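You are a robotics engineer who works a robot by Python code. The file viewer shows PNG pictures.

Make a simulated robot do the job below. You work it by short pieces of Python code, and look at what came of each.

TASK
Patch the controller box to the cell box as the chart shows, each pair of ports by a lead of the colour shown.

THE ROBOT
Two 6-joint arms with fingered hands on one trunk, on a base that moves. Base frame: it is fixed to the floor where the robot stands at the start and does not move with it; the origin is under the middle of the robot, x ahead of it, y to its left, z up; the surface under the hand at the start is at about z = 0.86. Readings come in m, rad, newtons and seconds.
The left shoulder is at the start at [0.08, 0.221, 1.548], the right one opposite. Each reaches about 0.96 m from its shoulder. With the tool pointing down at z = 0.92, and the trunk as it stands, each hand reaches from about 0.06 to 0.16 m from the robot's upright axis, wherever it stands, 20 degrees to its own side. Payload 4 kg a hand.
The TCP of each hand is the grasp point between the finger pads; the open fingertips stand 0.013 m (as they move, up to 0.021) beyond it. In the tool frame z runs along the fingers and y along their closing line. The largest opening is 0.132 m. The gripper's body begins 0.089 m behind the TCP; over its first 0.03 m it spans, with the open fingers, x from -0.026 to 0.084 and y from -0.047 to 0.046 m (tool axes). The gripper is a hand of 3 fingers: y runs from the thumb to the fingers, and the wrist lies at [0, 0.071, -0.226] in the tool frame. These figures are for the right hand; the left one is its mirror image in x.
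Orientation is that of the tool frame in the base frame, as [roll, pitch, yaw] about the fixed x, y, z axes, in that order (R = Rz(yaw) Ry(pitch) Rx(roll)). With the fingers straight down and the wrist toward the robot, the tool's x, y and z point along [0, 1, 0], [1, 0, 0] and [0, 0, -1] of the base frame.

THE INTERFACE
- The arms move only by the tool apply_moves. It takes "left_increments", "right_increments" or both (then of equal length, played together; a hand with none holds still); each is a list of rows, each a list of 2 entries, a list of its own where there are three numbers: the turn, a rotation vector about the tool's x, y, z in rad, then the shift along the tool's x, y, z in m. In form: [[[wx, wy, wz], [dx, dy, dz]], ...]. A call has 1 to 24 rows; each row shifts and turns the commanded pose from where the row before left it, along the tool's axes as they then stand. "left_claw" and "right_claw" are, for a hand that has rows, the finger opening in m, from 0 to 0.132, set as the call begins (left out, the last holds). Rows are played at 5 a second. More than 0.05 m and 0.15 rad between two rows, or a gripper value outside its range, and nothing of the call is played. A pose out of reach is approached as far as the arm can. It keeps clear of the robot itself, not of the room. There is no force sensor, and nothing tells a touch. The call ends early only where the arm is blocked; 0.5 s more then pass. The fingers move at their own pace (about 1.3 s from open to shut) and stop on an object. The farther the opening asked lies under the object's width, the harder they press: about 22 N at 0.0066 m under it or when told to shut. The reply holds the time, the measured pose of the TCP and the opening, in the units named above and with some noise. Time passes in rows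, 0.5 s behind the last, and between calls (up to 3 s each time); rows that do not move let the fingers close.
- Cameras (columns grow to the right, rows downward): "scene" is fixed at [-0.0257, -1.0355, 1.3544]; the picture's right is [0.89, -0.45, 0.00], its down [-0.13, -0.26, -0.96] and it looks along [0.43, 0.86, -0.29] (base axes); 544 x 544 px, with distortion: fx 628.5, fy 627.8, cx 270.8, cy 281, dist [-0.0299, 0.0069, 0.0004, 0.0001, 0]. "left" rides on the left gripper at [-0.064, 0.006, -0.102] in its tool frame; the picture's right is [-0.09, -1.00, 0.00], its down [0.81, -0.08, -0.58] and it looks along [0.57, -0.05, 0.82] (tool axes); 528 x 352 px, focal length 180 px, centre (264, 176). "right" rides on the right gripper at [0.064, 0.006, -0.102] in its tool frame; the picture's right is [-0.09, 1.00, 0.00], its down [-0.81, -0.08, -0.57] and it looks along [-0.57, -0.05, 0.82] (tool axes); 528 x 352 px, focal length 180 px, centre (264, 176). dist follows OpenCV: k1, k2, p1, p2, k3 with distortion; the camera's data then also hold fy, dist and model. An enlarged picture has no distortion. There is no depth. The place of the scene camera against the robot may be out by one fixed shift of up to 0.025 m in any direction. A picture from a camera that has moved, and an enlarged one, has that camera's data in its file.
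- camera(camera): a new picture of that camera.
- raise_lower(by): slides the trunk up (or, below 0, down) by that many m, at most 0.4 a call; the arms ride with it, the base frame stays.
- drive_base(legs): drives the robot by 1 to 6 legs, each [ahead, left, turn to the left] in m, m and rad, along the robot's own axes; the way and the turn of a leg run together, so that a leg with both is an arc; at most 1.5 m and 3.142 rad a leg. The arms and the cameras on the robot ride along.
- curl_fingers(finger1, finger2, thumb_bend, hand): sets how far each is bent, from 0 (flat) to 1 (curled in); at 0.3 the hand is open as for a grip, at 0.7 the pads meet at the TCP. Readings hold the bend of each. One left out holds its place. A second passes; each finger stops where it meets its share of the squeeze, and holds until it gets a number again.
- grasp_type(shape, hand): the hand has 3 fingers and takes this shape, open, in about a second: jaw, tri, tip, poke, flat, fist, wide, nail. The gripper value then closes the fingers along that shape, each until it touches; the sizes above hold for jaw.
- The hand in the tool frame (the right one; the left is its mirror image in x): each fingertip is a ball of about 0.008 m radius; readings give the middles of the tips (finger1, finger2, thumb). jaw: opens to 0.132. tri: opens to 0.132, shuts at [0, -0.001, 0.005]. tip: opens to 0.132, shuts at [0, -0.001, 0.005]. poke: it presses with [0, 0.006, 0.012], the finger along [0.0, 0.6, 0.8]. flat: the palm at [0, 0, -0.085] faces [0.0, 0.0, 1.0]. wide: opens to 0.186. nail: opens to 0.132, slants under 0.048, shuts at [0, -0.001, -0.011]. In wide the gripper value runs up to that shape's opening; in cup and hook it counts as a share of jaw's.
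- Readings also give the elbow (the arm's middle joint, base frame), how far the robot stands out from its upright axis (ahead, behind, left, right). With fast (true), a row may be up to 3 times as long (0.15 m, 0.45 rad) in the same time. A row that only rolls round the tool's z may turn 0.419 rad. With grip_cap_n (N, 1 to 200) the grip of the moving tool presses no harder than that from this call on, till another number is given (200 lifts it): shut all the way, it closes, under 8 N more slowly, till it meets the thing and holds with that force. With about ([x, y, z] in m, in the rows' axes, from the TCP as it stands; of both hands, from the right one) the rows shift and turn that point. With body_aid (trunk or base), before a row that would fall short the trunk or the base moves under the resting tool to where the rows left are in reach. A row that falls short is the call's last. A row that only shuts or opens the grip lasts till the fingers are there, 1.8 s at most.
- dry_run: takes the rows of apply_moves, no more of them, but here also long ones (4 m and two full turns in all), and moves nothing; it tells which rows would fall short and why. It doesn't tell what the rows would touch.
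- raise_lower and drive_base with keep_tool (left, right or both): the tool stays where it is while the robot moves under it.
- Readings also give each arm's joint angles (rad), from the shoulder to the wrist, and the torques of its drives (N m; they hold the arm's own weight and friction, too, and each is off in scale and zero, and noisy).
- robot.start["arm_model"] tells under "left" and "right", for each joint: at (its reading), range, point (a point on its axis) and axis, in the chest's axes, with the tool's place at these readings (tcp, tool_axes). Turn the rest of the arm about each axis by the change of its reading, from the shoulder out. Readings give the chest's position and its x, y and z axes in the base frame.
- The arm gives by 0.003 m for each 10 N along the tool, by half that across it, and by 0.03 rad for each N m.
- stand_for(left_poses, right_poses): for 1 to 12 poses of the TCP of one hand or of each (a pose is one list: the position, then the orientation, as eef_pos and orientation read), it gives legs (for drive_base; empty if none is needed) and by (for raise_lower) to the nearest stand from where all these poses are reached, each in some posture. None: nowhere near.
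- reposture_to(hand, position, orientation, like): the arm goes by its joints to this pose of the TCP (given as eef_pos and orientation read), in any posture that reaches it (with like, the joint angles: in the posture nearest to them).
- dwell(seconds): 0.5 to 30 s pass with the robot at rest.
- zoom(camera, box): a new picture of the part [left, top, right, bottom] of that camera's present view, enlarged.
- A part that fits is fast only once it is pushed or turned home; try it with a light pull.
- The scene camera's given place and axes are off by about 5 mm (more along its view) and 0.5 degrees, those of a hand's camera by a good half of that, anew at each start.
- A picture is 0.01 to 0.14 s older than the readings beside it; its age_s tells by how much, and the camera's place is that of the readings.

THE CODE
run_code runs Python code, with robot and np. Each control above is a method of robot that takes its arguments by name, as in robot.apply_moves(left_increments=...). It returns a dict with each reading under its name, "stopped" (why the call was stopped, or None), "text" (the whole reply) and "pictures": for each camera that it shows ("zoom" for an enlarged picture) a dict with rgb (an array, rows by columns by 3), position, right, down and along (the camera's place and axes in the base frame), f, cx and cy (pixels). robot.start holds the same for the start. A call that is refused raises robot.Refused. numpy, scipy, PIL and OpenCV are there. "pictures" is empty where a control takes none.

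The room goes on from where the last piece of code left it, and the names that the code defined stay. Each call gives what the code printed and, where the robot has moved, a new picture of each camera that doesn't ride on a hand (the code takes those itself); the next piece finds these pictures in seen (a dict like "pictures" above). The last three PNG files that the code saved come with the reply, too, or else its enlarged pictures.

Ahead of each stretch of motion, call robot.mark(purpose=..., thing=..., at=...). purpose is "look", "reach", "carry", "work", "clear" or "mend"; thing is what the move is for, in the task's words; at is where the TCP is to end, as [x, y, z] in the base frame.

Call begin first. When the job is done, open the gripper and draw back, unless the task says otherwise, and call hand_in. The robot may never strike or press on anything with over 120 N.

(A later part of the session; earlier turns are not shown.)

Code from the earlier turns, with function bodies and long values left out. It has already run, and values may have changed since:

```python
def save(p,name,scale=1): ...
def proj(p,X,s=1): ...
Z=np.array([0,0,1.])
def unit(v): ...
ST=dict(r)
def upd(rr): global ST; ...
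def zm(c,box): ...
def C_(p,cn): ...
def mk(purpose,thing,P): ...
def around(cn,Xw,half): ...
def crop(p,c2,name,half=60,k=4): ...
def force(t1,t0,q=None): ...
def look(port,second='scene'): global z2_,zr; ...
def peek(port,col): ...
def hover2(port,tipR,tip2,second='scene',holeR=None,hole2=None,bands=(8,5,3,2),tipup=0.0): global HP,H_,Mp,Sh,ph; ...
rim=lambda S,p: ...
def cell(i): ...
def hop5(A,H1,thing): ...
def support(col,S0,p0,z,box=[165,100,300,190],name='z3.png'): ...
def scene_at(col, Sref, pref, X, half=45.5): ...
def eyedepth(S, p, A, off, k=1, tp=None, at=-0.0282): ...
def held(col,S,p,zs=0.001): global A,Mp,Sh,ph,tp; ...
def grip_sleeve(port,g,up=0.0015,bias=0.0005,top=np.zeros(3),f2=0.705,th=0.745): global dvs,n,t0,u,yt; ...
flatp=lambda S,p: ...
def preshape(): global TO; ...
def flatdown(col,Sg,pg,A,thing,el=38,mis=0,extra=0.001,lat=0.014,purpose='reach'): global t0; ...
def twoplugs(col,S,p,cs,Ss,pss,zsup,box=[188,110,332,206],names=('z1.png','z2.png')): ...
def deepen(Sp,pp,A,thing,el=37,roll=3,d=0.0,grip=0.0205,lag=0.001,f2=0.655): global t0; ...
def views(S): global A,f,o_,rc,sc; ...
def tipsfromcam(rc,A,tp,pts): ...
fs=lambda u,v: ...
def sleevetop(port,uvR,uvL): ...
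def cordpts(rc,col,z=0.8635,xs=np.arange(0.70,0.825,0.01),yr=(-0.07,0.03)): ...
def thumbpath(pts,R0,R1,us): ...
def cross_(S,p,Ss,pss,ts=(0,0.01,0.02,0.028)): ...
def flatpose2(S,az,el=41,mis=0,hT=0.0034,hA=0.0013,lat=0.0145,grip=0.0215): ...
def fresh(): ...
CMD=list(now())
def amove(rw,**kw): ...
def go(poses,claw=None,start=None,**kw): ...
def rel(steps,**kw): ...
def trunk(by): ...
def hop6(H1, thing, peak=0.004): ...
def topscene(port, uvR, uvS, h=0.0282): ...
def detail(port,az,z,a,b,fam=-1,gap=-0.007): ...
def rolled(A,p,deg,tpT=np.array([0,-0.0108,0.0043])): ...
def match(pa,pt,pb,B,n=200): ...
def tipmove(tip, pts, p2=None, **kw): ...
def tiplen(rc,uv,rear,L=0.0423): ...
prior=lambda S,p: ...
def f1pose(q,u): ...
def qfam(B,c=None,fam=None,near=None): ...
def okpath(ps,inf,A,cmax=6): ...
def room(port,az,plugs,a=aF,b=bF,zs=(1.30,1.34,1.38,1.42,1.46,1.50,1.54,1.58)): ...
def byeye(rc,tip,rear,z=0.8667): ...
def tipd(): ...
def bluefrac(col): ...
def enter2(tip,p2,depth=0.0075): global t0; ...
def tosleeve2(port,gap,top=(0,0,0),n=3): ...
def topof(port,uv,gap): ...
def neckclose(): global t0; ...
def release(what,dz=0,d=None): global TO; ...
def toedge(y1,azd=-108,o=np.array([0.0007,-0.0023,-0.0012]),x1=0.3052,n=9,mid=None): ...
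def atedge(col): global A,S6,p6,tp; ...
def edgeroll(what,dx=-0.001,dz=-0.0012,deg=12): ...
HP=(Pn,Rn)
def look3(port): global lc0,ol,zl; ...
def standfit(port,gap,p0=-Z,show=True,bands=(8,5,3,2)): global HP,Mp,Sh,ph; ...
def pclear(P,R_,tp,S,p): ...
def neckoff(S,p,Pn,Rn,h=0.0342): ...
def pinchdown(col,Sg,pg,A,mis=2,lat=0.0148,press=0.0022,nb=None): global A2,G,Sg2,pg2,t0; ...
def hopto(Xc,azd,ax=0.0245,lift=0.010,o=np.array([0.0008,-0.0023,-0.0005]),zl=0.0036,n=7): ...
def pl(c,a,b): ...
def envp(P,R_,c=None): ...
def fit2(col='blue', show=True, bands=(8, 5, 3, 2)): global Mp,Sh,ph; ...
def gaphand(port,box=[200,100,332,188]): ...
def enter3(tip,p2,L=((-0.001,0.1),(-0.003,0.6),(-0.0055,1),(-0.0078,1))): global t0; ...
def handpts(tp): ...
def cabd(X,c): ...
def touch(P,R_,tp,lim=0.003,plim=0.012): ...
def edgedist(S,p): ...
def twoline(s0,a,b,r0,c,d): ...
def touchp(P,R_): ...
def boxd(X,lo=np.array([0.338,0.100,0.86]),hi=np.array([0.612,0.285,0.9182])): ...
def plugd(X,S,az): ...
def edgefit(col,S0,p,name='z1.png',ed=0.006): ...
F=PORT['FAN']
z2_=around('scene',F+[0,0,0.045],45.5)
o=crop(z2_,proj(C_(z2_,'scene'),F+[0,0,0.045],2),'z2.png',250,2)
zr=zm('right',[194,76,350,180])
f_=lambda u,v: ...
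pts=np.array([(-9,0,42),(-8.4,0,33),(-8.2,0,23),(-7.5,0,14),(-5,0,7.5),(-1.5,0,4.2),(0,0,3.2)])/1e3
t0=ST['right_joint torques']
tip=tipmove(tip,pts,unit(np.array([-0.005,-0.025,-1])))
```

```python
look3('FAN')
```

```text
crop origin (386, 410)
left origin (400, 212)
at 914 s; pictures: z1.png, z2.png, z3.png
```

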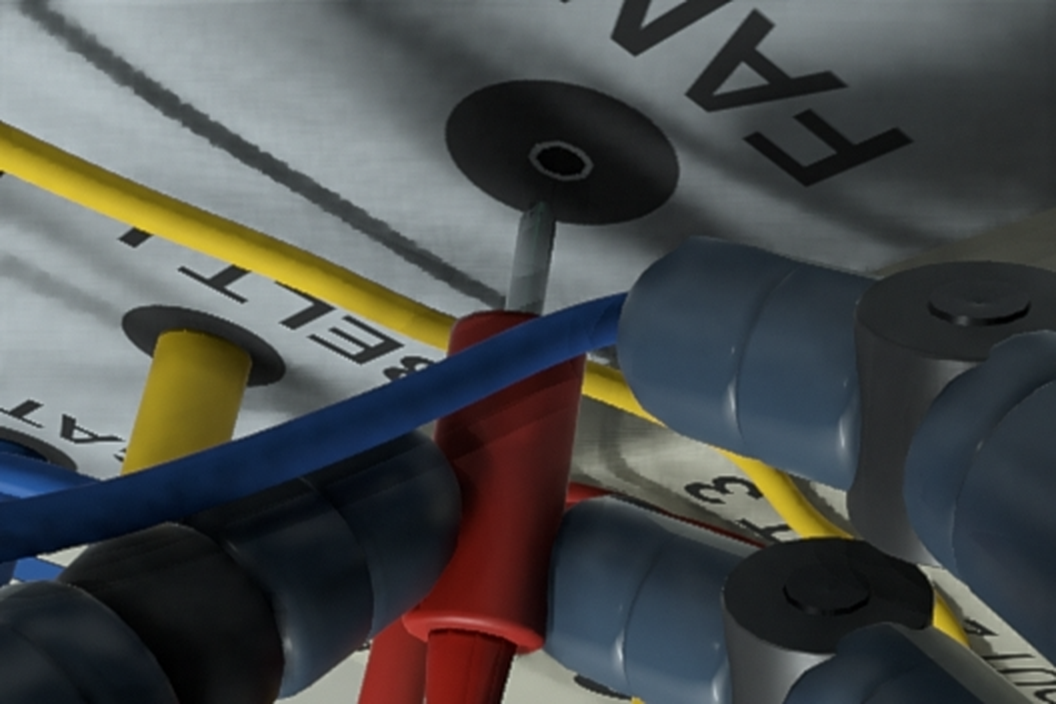

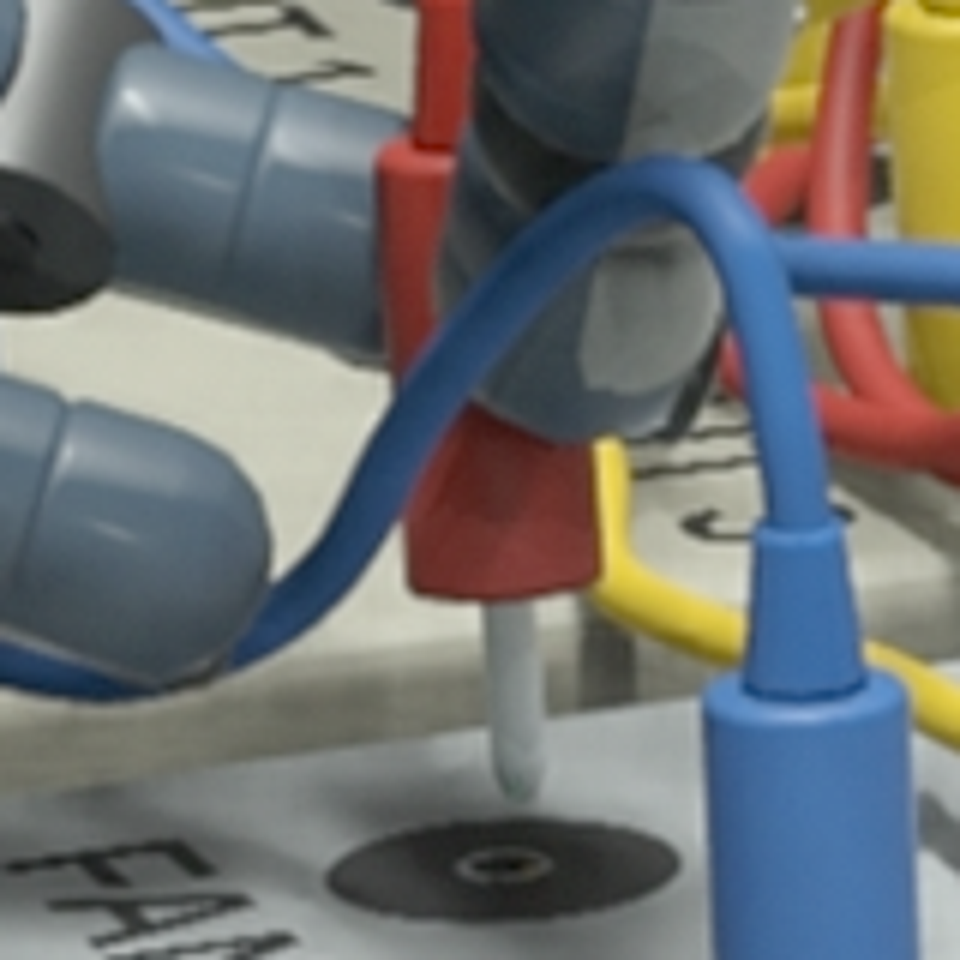

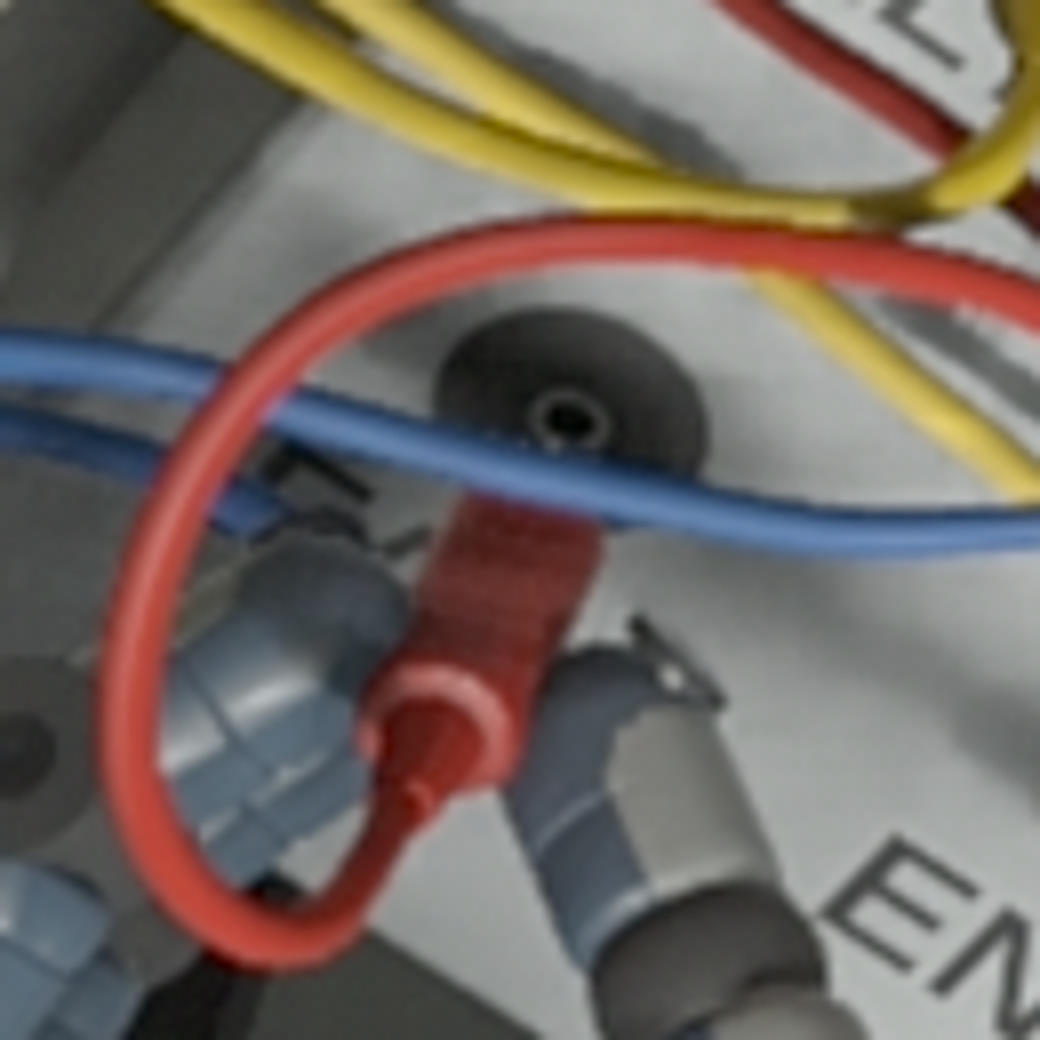

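```python
tip,p2=hover2('FAN',(541,202),(386+518/3,410+801/3),bands=(12,8,5,3,2))
tp=np.array(ST['right_fingertips']);print(np.round((HP[0]+tp@HP[1].T-F)*1e3,1).tolist())
```

```text
ports ['FAN', 'END', 'BELT L'] [-0.0006 -0.0012  0.0009  0.0005  0.0001 -0.    ] res 0.5
tip by eye [ 1.2082 -0.2229  4.4456] 0.1
tip [ 1.3511 -0.1908  4.2353] p [-0.0031 -0.0793 -0.9968] fit 0.23 [[29, 8, 34], [30, 6, 36]] d,grip,angle [ 1.4 21.5 42.3] finger 1 over shoulder -4.4
[[-20.1, 4.8, 22.1], [-3.0, 13.4, 39.7], [3.6, -10.2, 39.9]]
at 914 s; pictures: z1.png, z2.png
```

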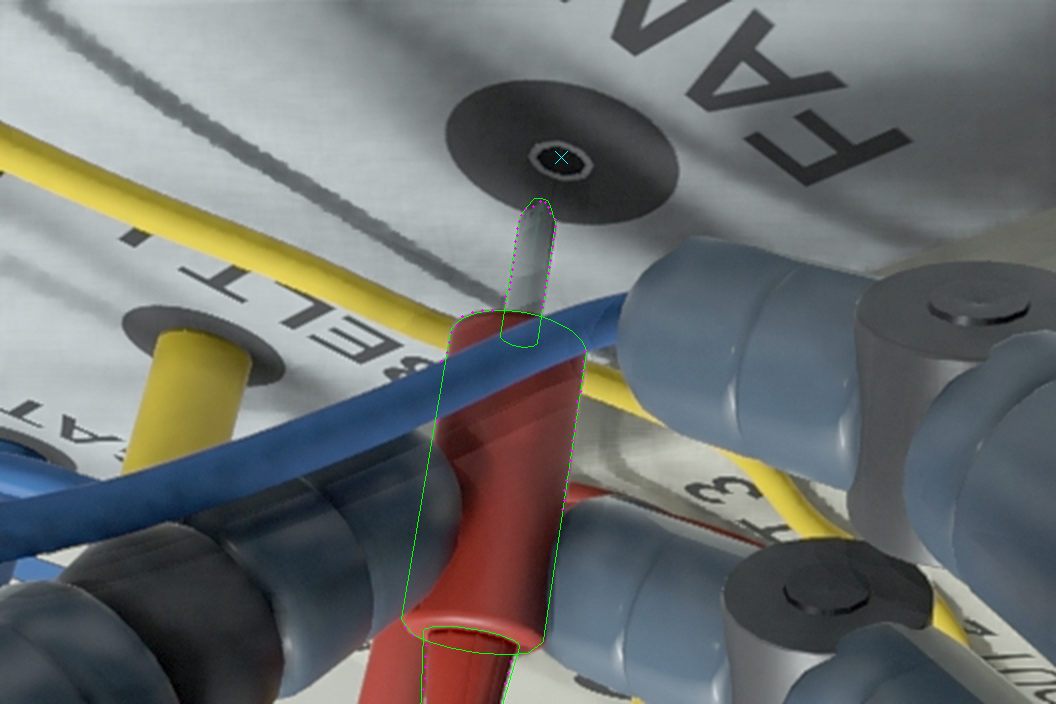

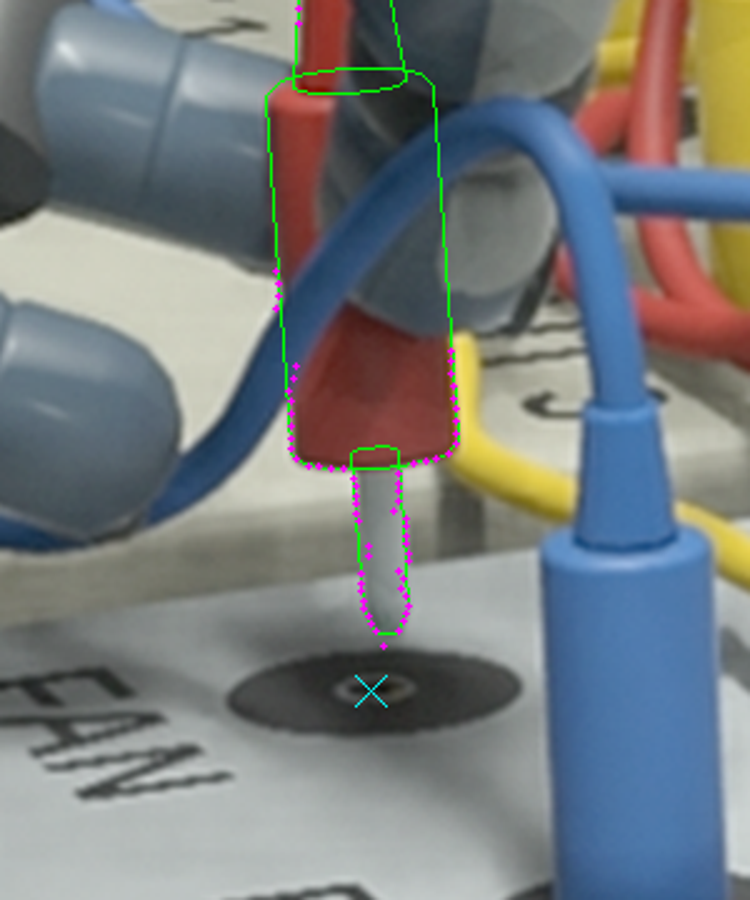

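```python
tip,p2=hover2('FAN',(541,202),(386+518/3,410+801/3),holeR=np.array([561.,160.]),hole2=np.array([386+502/3,410+864/3]),bands=(8,5,3,2))
tip=tipmove(tip,[tip*[0.6,0.6,0.9],tip*[0.1,0.1,0.7],(0,0,0.0023)],p2)
```

```text
ports ['FAN', 'END', 'BELT L'] [-0.0006 -0.0012  0.0009  0.0005  0.0001 -0.    ] res 0.5
tip by eye [ 1.1984 -0.2956  4.1468] 0.1
tip [ 1.3232 -0.2845  3.959 ] p [-0.0032 -0.0797 -0.9968] fit 0.27 [[30, 8, 34], [31, 6, 35]] d,grip,angle [ 1.5 21.6 42.3] finger 1 over shoulder -4.3
t 914.6 err [-0.2  1.1  0.2] to CMD [-0.2  1.1  0.2] [-0.002  0.003  0.002] cz 1.5393
[[0.0117, 0.0213, 0.0054], [-0.0124, 0.0114, 0.0042], [-0.0011, -0.0094, 0.0022]]
at 915 s; pictures: scene, z1.png, z2.png
```

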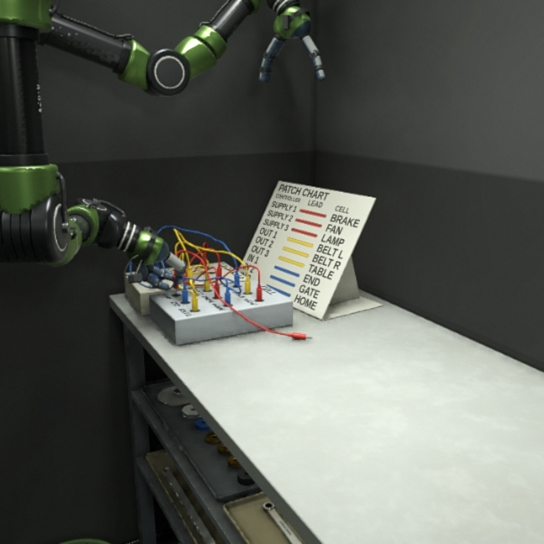

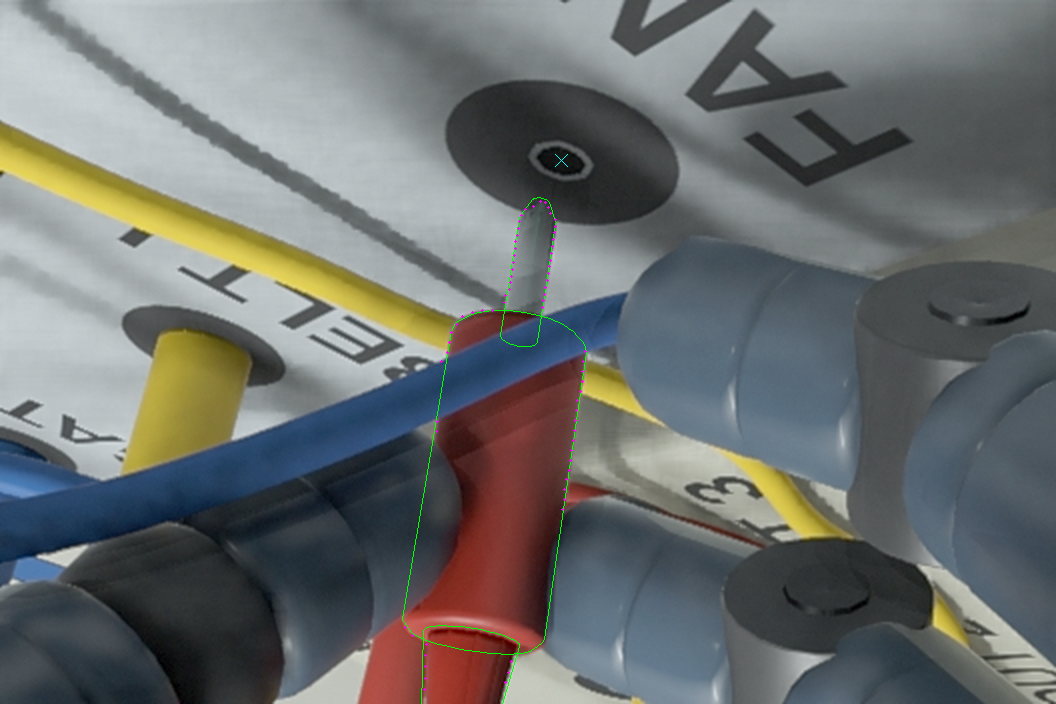

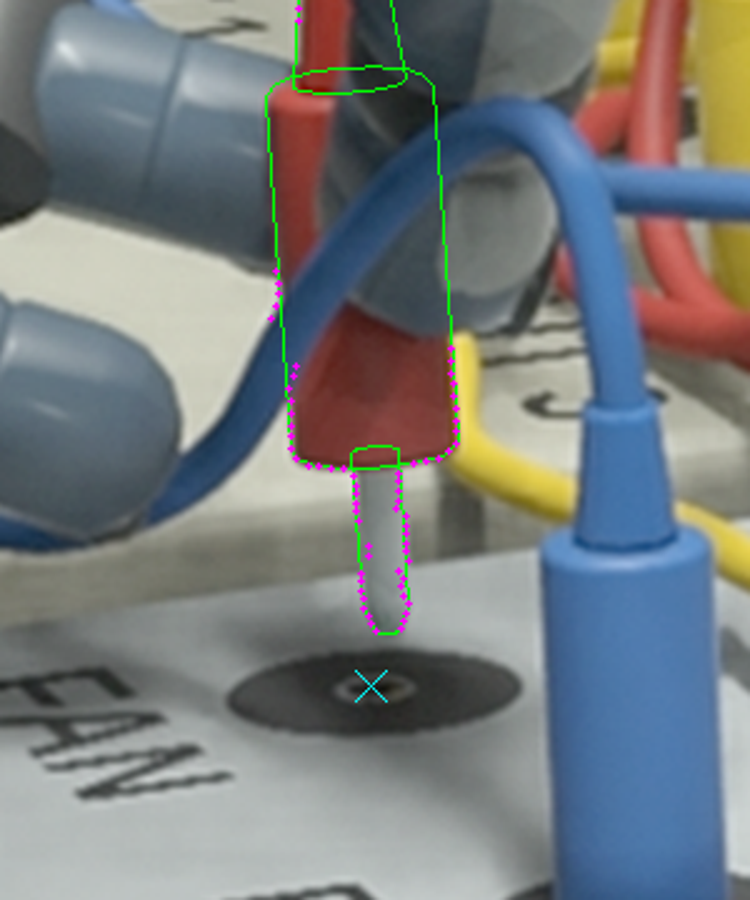

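```python
look('FAN')
```

```text
crop origin (386, 410)
at 915 s; pictures: z1.png, z2.png
```

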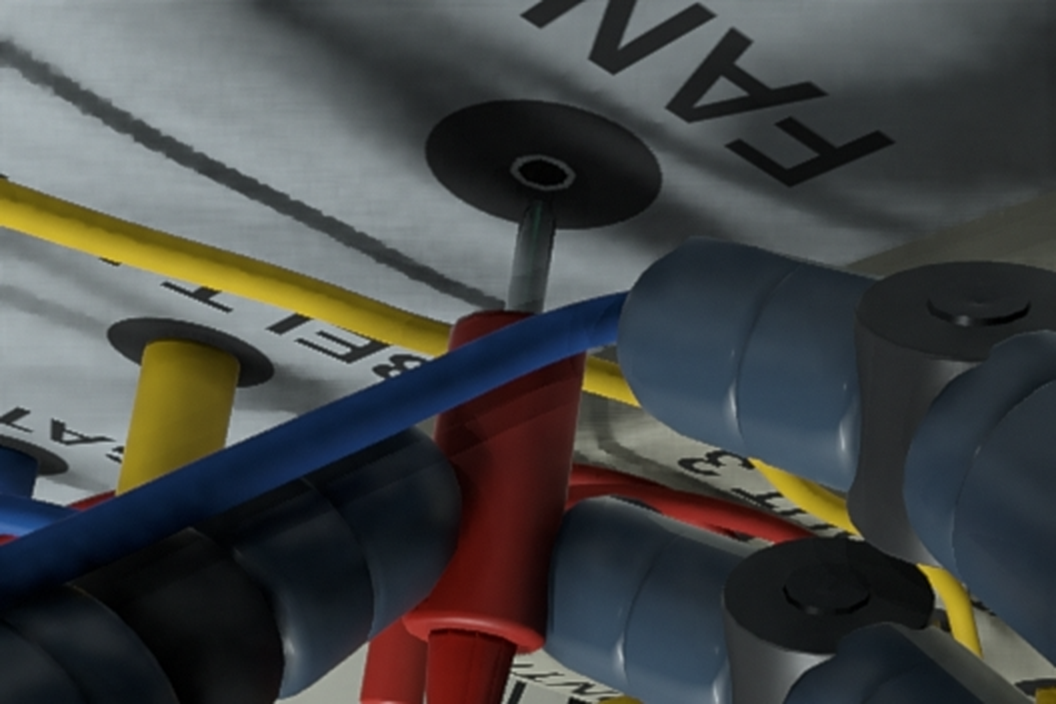

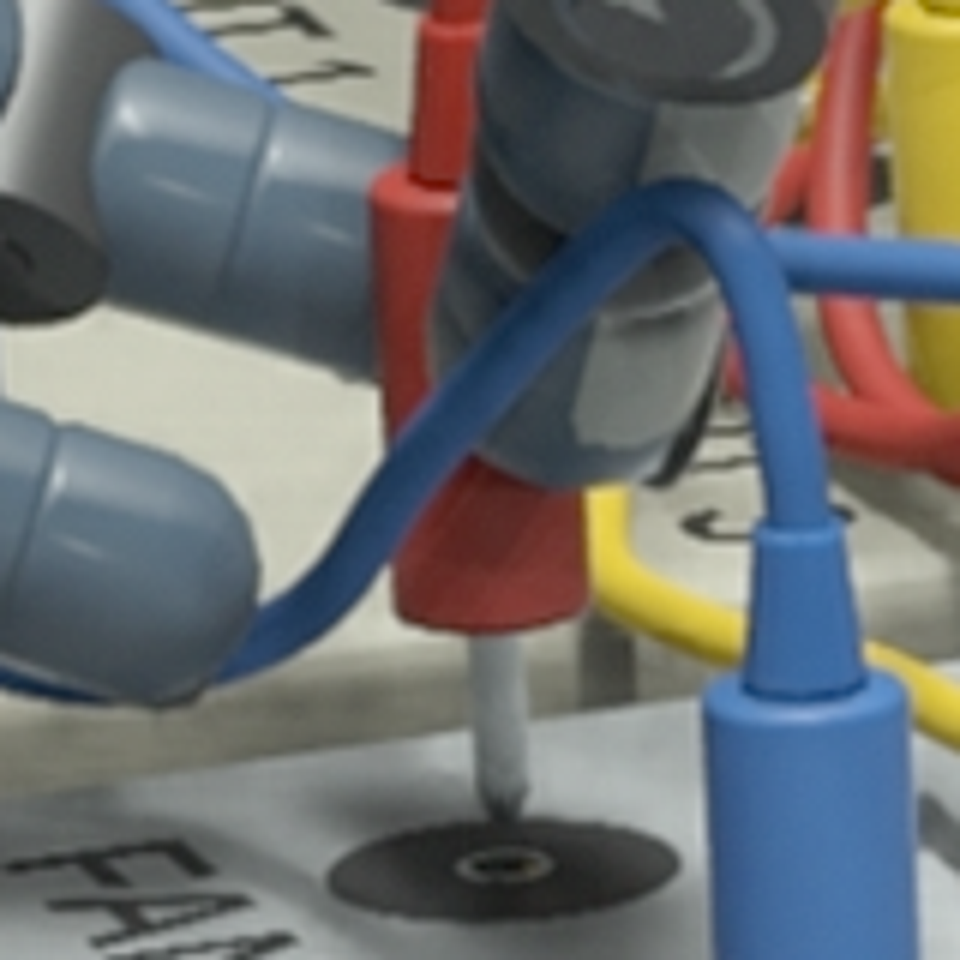

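```python
tip,p2=hover2('FAN',(541,201),(386+502/3,410+828/3),holeR=np.array([543.,172.]),hole2=np.array([386+505/3,410+864/3]),bands=(8,5,3,2))
if np.linalg.norm(tip[:2])<0.0012: enter2(tip,p2,0.0078)
```

```text
ports ['FAN', 'END', 'BELT L'] [-0.0011 -0.0006  0.0001  0.0004  0.     -0.0001] res 0.5
tip by eye [0.1852 0.4766 2.441 ] 0.3
tip [0.1918 0.4037 2.4992] p [ 0.0051  0.0031 -1.    ] fit 0.24 [[30, 8, 32], [32, 5, 33]] d,grip,angle [ 0.6 21.7 42. ] finger 1 over shoulder -4.3
t 915.9 err [0.6 1.4 2.8] to CMD [0.6 1.4 2.8] [-0.006 -0.001  0.001] cz 1.5395
[[0.0117, 0.0213, 0.0054], [-0.0124, 0.0114, 0.0042], [-0.0011, -0.0094, 0.0022]] [ 0.0531  0.1599 -4.7493]
at 916 s; pictures: scene, z1.png, z2.png
```

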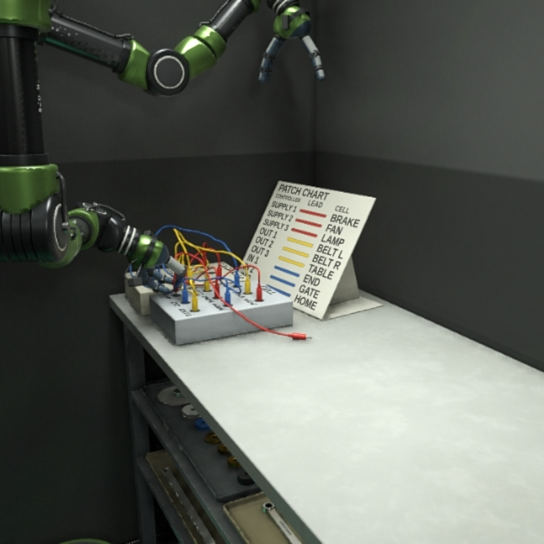

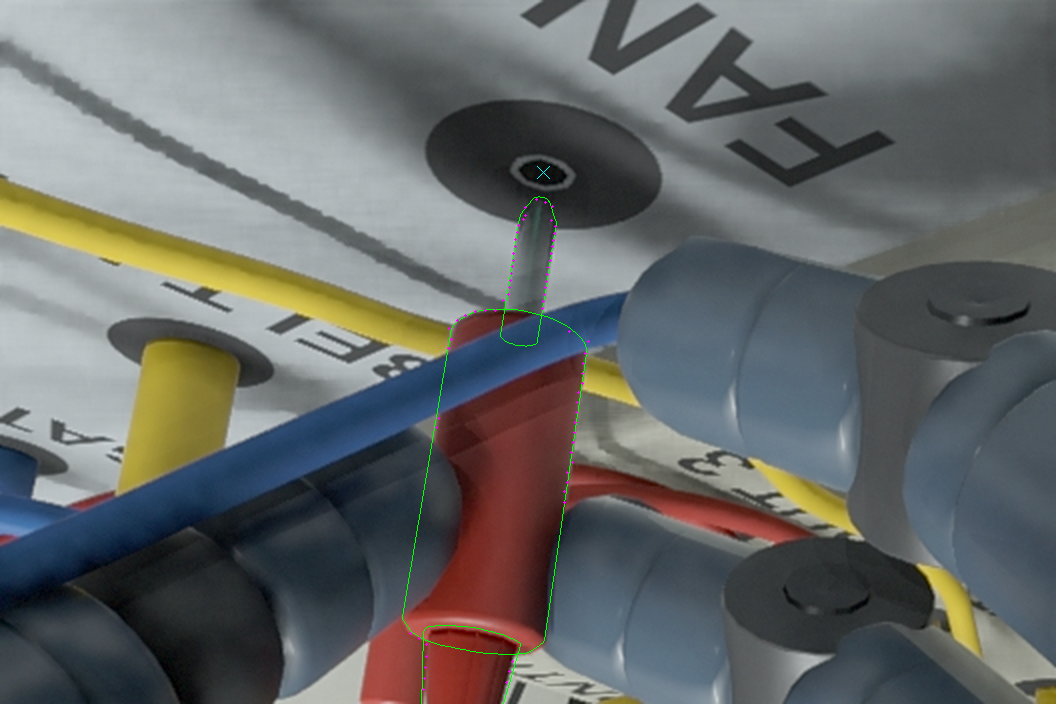

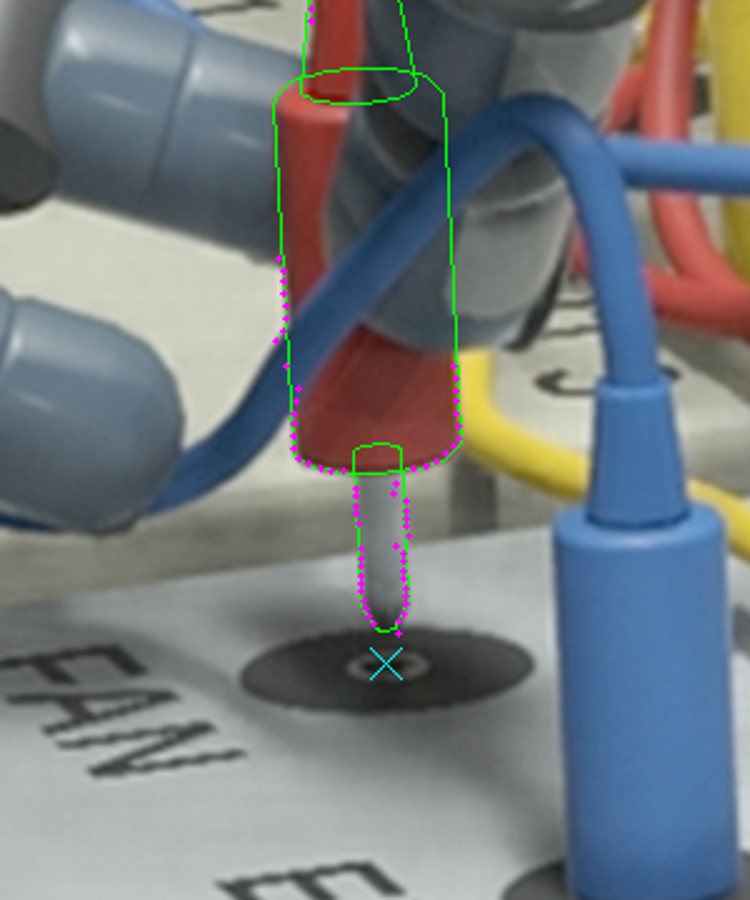

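```python
g=peek('FAN','red')
```

```text
gap by scene [9.4, 9.2, 9.5] ring 0.96
at 916 s; pictures: z1.png, z2.png
```

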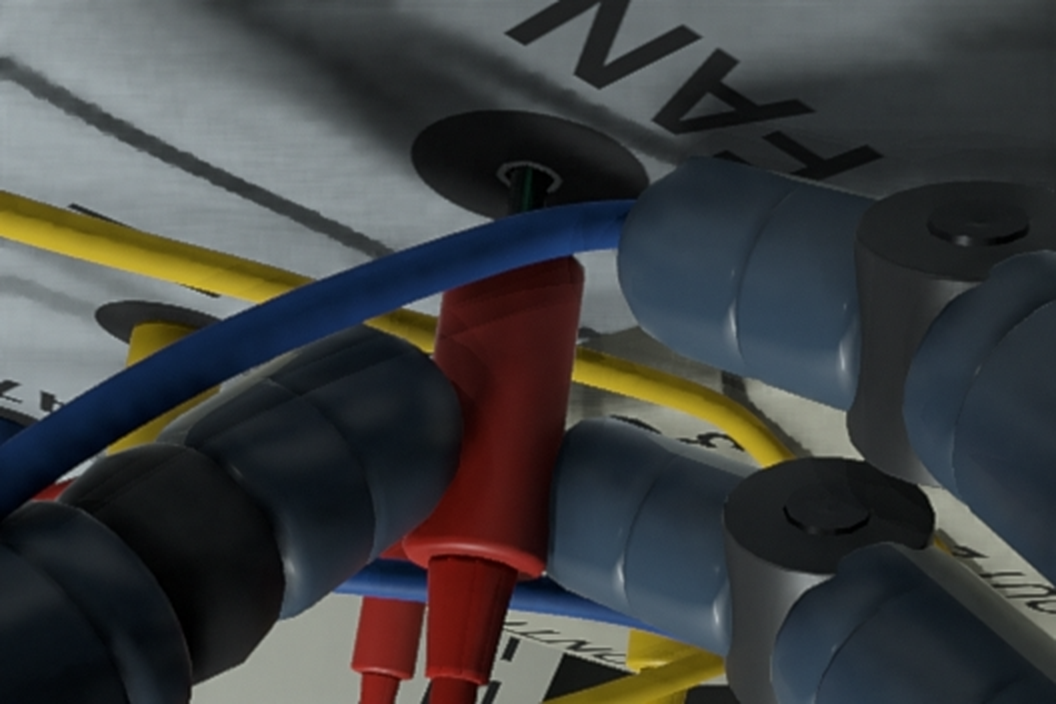

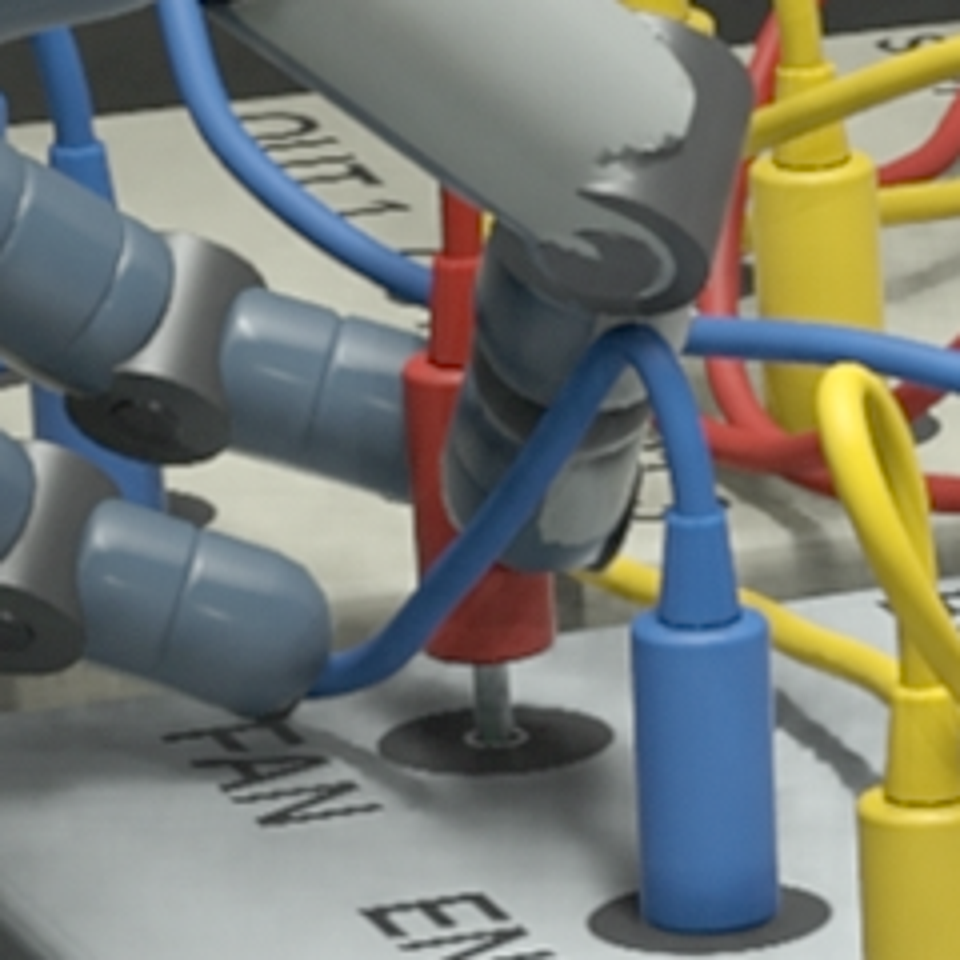

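```python
rel([[0,0,-0.0018],[0,0,-0.0016]]);print(force(ST['right_joint torques'],t0))
```

```text
t 916.6 None moved [-0.5696  0.3377 -3.1622] asked [ 0.   0.  -3.4] to CMD [-0.   2.8  2.3] [[0.0117, 0.0213, 0.0054], [-0.0124, 0.0114, 0.0042], [-0.0011, -0.0094, 0.0022]] [0.62, 0.68, 0.68]
[-0.2774  0.4138 -5.3485]
at 917 s; pictures: scene, 3799_zoom.png, 3801_zoom.png, 3802_zoom.png
```

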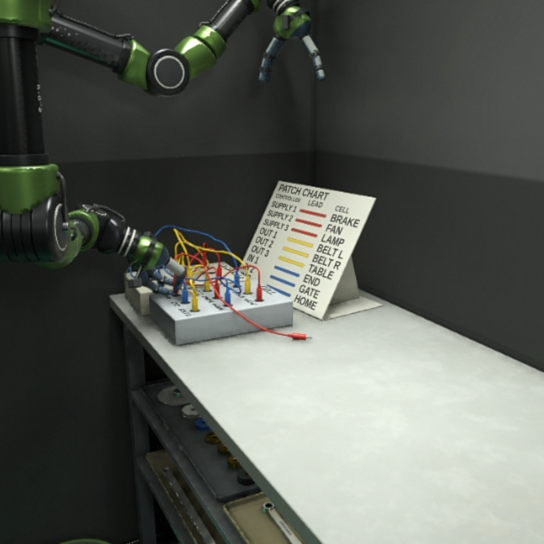

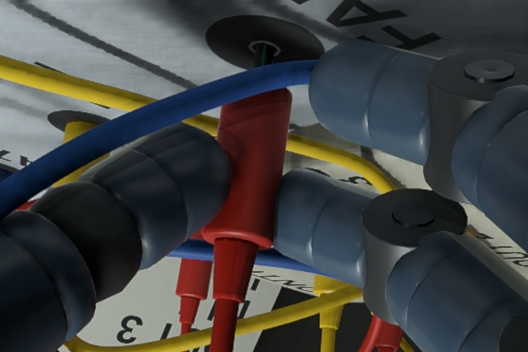

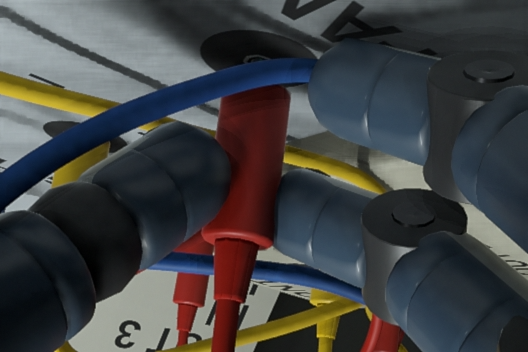

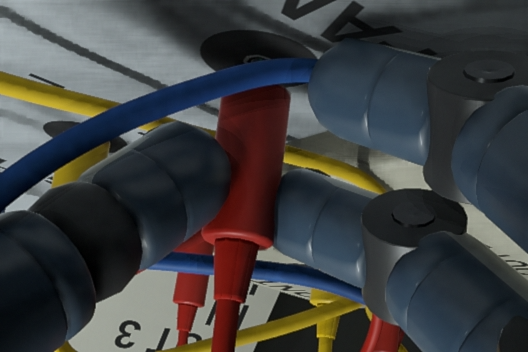

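```python
g=peek('FAN','red')
```

```text
gap by scene [6.3, 6.3, 6.8] ring 0.9
at 917 s; pictures: z1.png, z2.png
```

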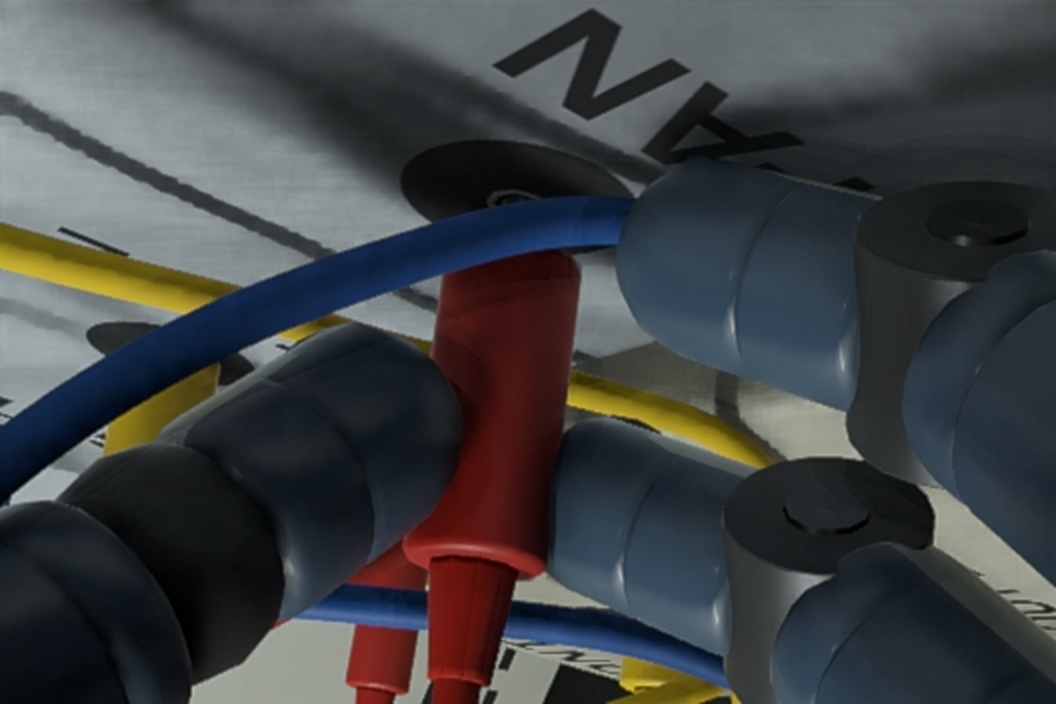

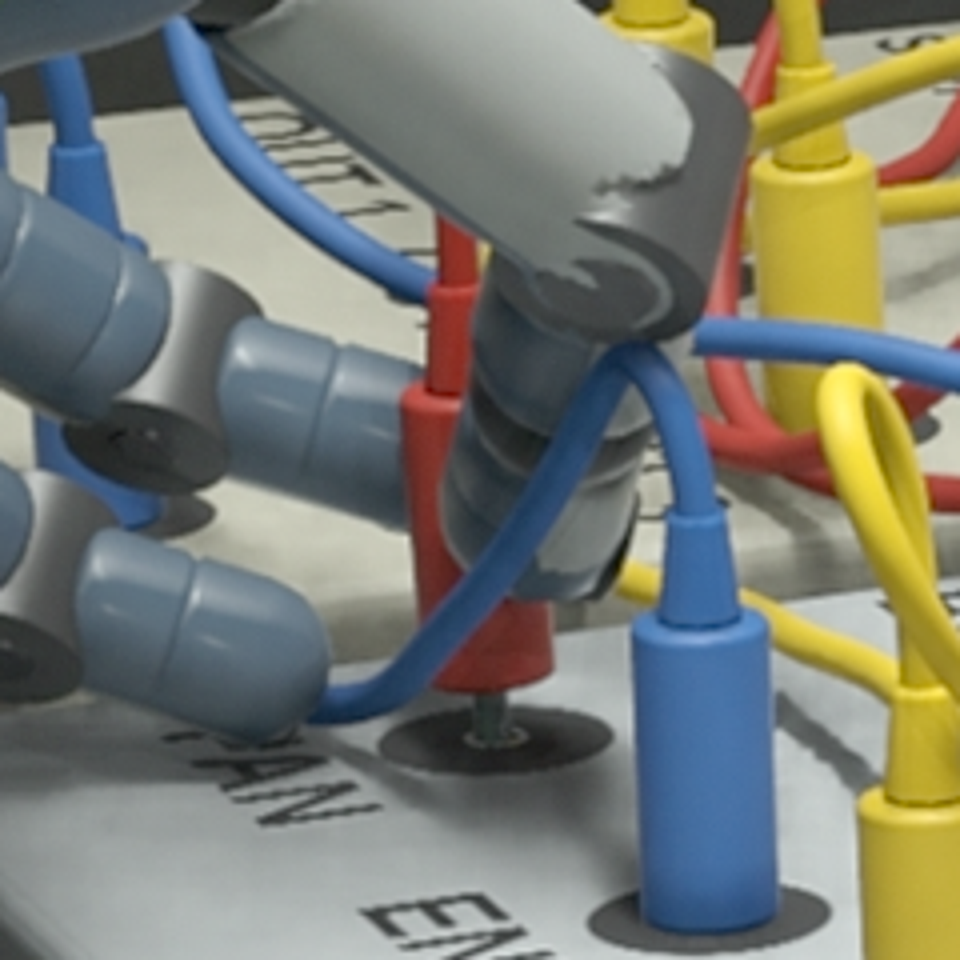

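```python
tosleeve2('FAN',0.0064+0.0022);print(ST['right_fingertips'])
```

```text
shift [ 3.2814 -0.2085 14.8841] turn 10.2
t 918.1 err [-0.4 -0.   0.7] to CMD [-0.4 -0.   0.7] [0.    0.007 0.   ] cz 1.539
[[0.0124, 0.0217, 0.0052], [-0.012, 0.0214, 0.0048], [0.0003, -0.0222, 0.0038]]
at 918 s; pictures: scene, 3809_zoom.png, 3810_zoom.png, 3811_zoom.png
```

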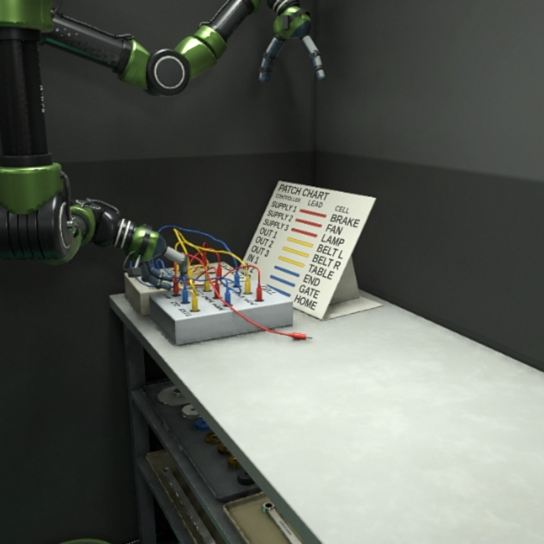

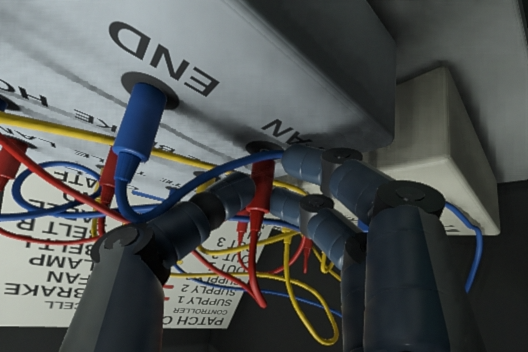

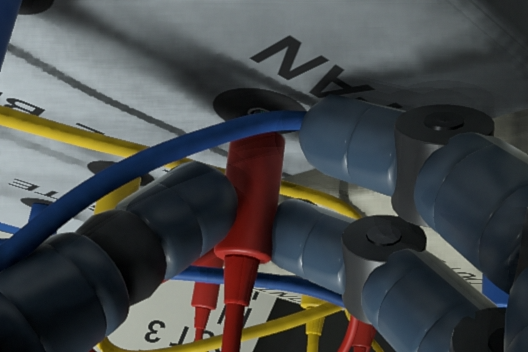

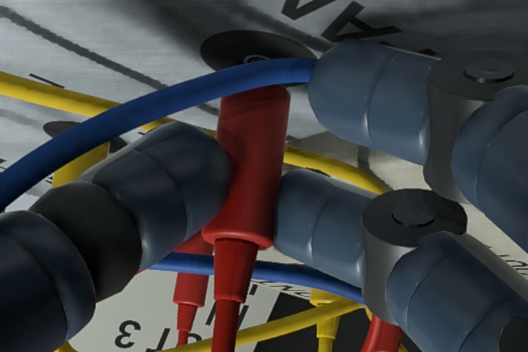

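```python
S2,p2=standfit('FAN',0.0064,p0=-Z,bands=(10,6,3,2));dv,u_,n_=neckoff(S2,p2,*HP);print(u_,n_)
```

```text
rings 0.82 0.68 shoulder [0.  0.3 6. ] p [-0.0077 -0.0173 -0.9998] fit 0.41 [[48, 17, 15], [66, 12, 19], [57, 0, 16]] [-1.5 34.8 42. ]
[[-17.7, -0.3, 22.0], [-7.1, 16.8, 35.9], [15.0, -21.5, 45.6]]
to go: along 1.9 across -0.6 up -1.5 line tilt 2.7
[-0.3335  0.9422  0.0336] [ 0.9425  0.3341 -0.0131]
at 918 s; pictures: z1.png, z2.png, z3.png
```

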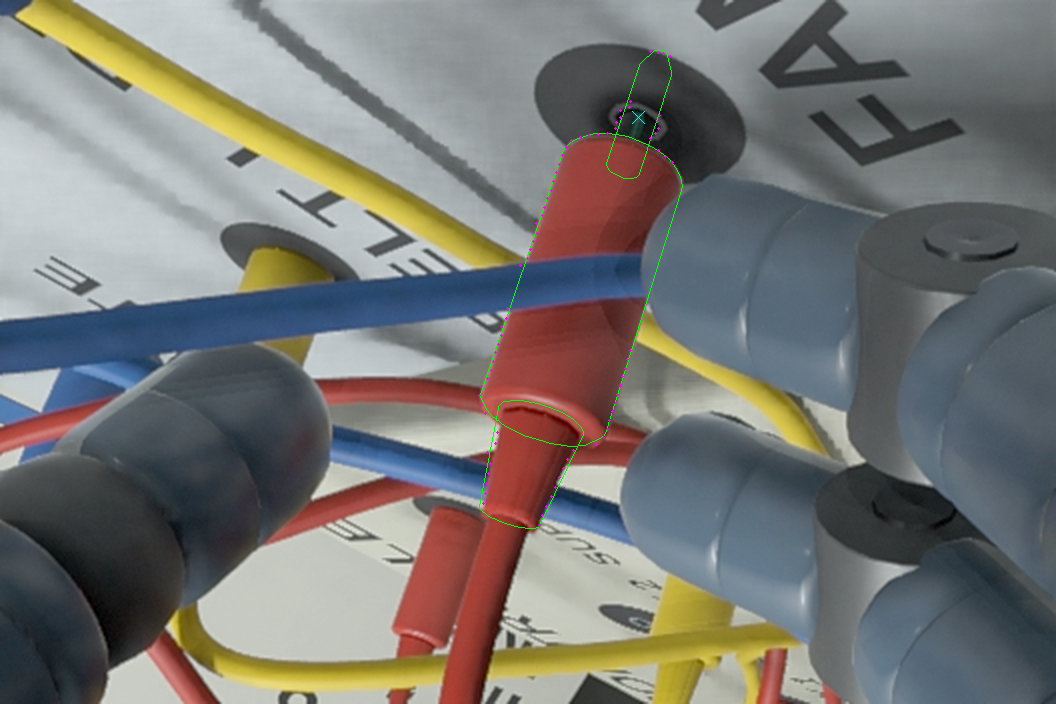

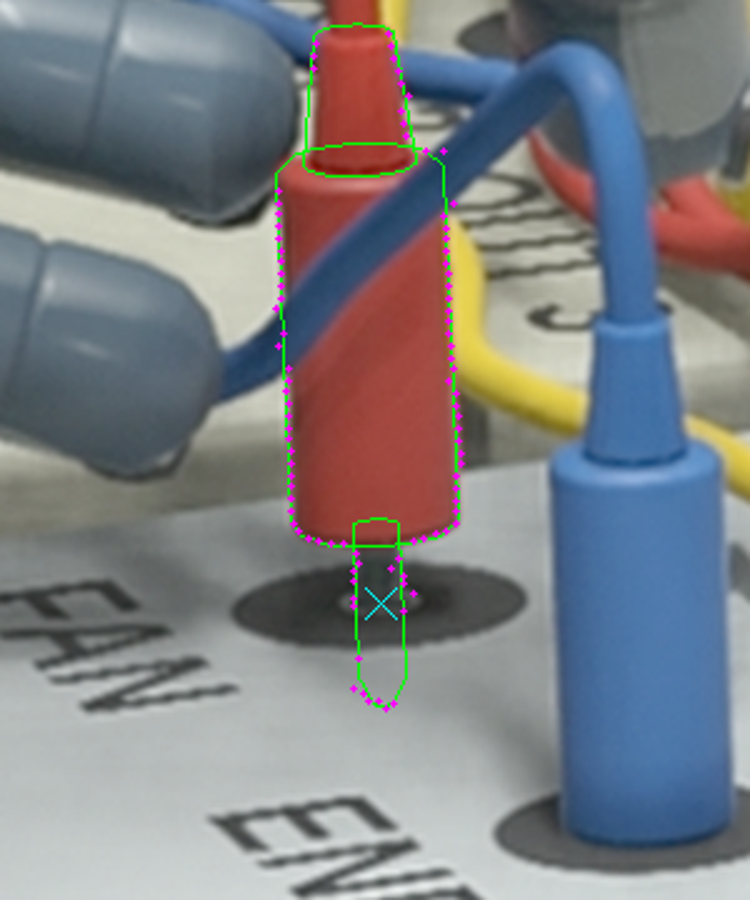

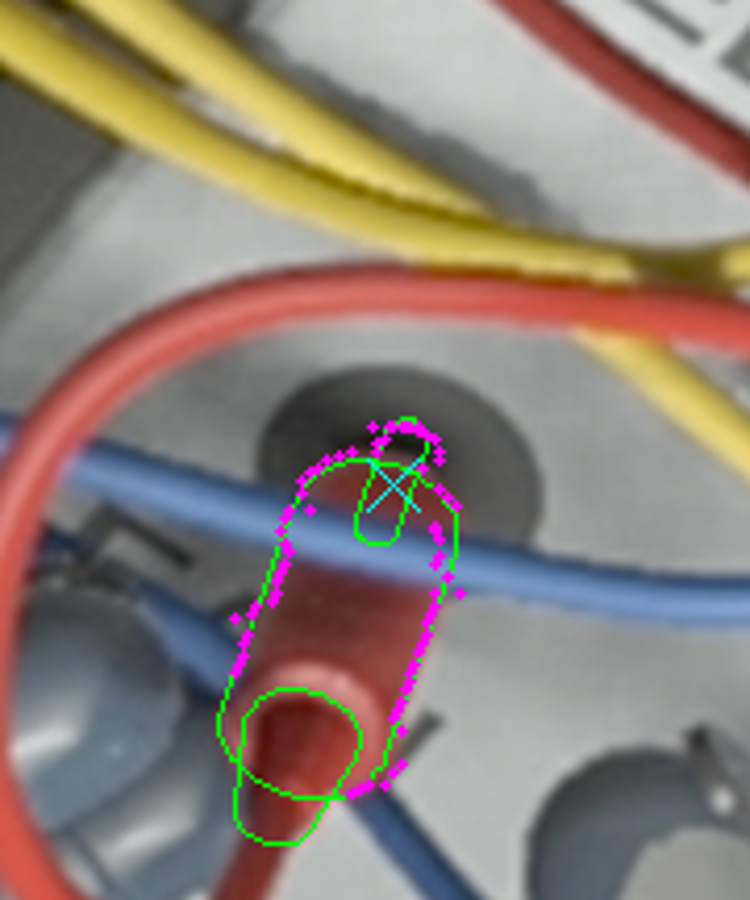

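```python
mk('work','plug into FAN (press home)',CMD[0]-Z*0.017);rel([u_*0.0007-n_*0.001-Z*0.0007,u_*0.0005-n_*0.0007-Z*0.0008]);t0=ST['right_joint torques'];r=upd(robot.curl_fingers(finger1=0.625,finger2=0.712,thumb_bend=0.735,hand='right'));print(r['right_fingertips'],tipd())
if 15<tipd()<22: rel([n_*0.0002-Z*0.002,n_*0.0002-Z*0.004,-Z*0.004,-Z*0.0035,-Z*0.002]);print(force(ST['right_joint torques'],t0))
```

```text
t 919.1 None moved [-1.549   1.5984 -1.1775] asked [-2.0024  0.5627 -1.4374] to CMD [2.3 1.9 0.3] [[0.013, 0.0212, 0.0063], [-0.0127, 0.02, 0.0053], [-0.0003, -0.0206, 0.0043]] [0.62, 0.62, 0.63]
[[0.013, 0.0212, 0.0063], [-0.0114, 0.0062, 0.0038], [0.0001, -0.0033, 0.002]] 15.024646418468556
t 921.8 None moved [ 0.0028 -0.4704 -6.9713] asked [  0.377    0.1336 -15.5052] to CMD [0.6 1.3 9.7] [[0.0122, 0.0207, 0.0051], [-0.0115, 0.0057, 0.0041], [-0.0012, -0.0058, 0.0031]] [0.62, 0.72, 0.71]
[ -0.9633   2.6075 -21.6584]
at 922 s; pictures: scene, 3825_zoom.png, 3827_zoom.png, 3828_zoom.png
```

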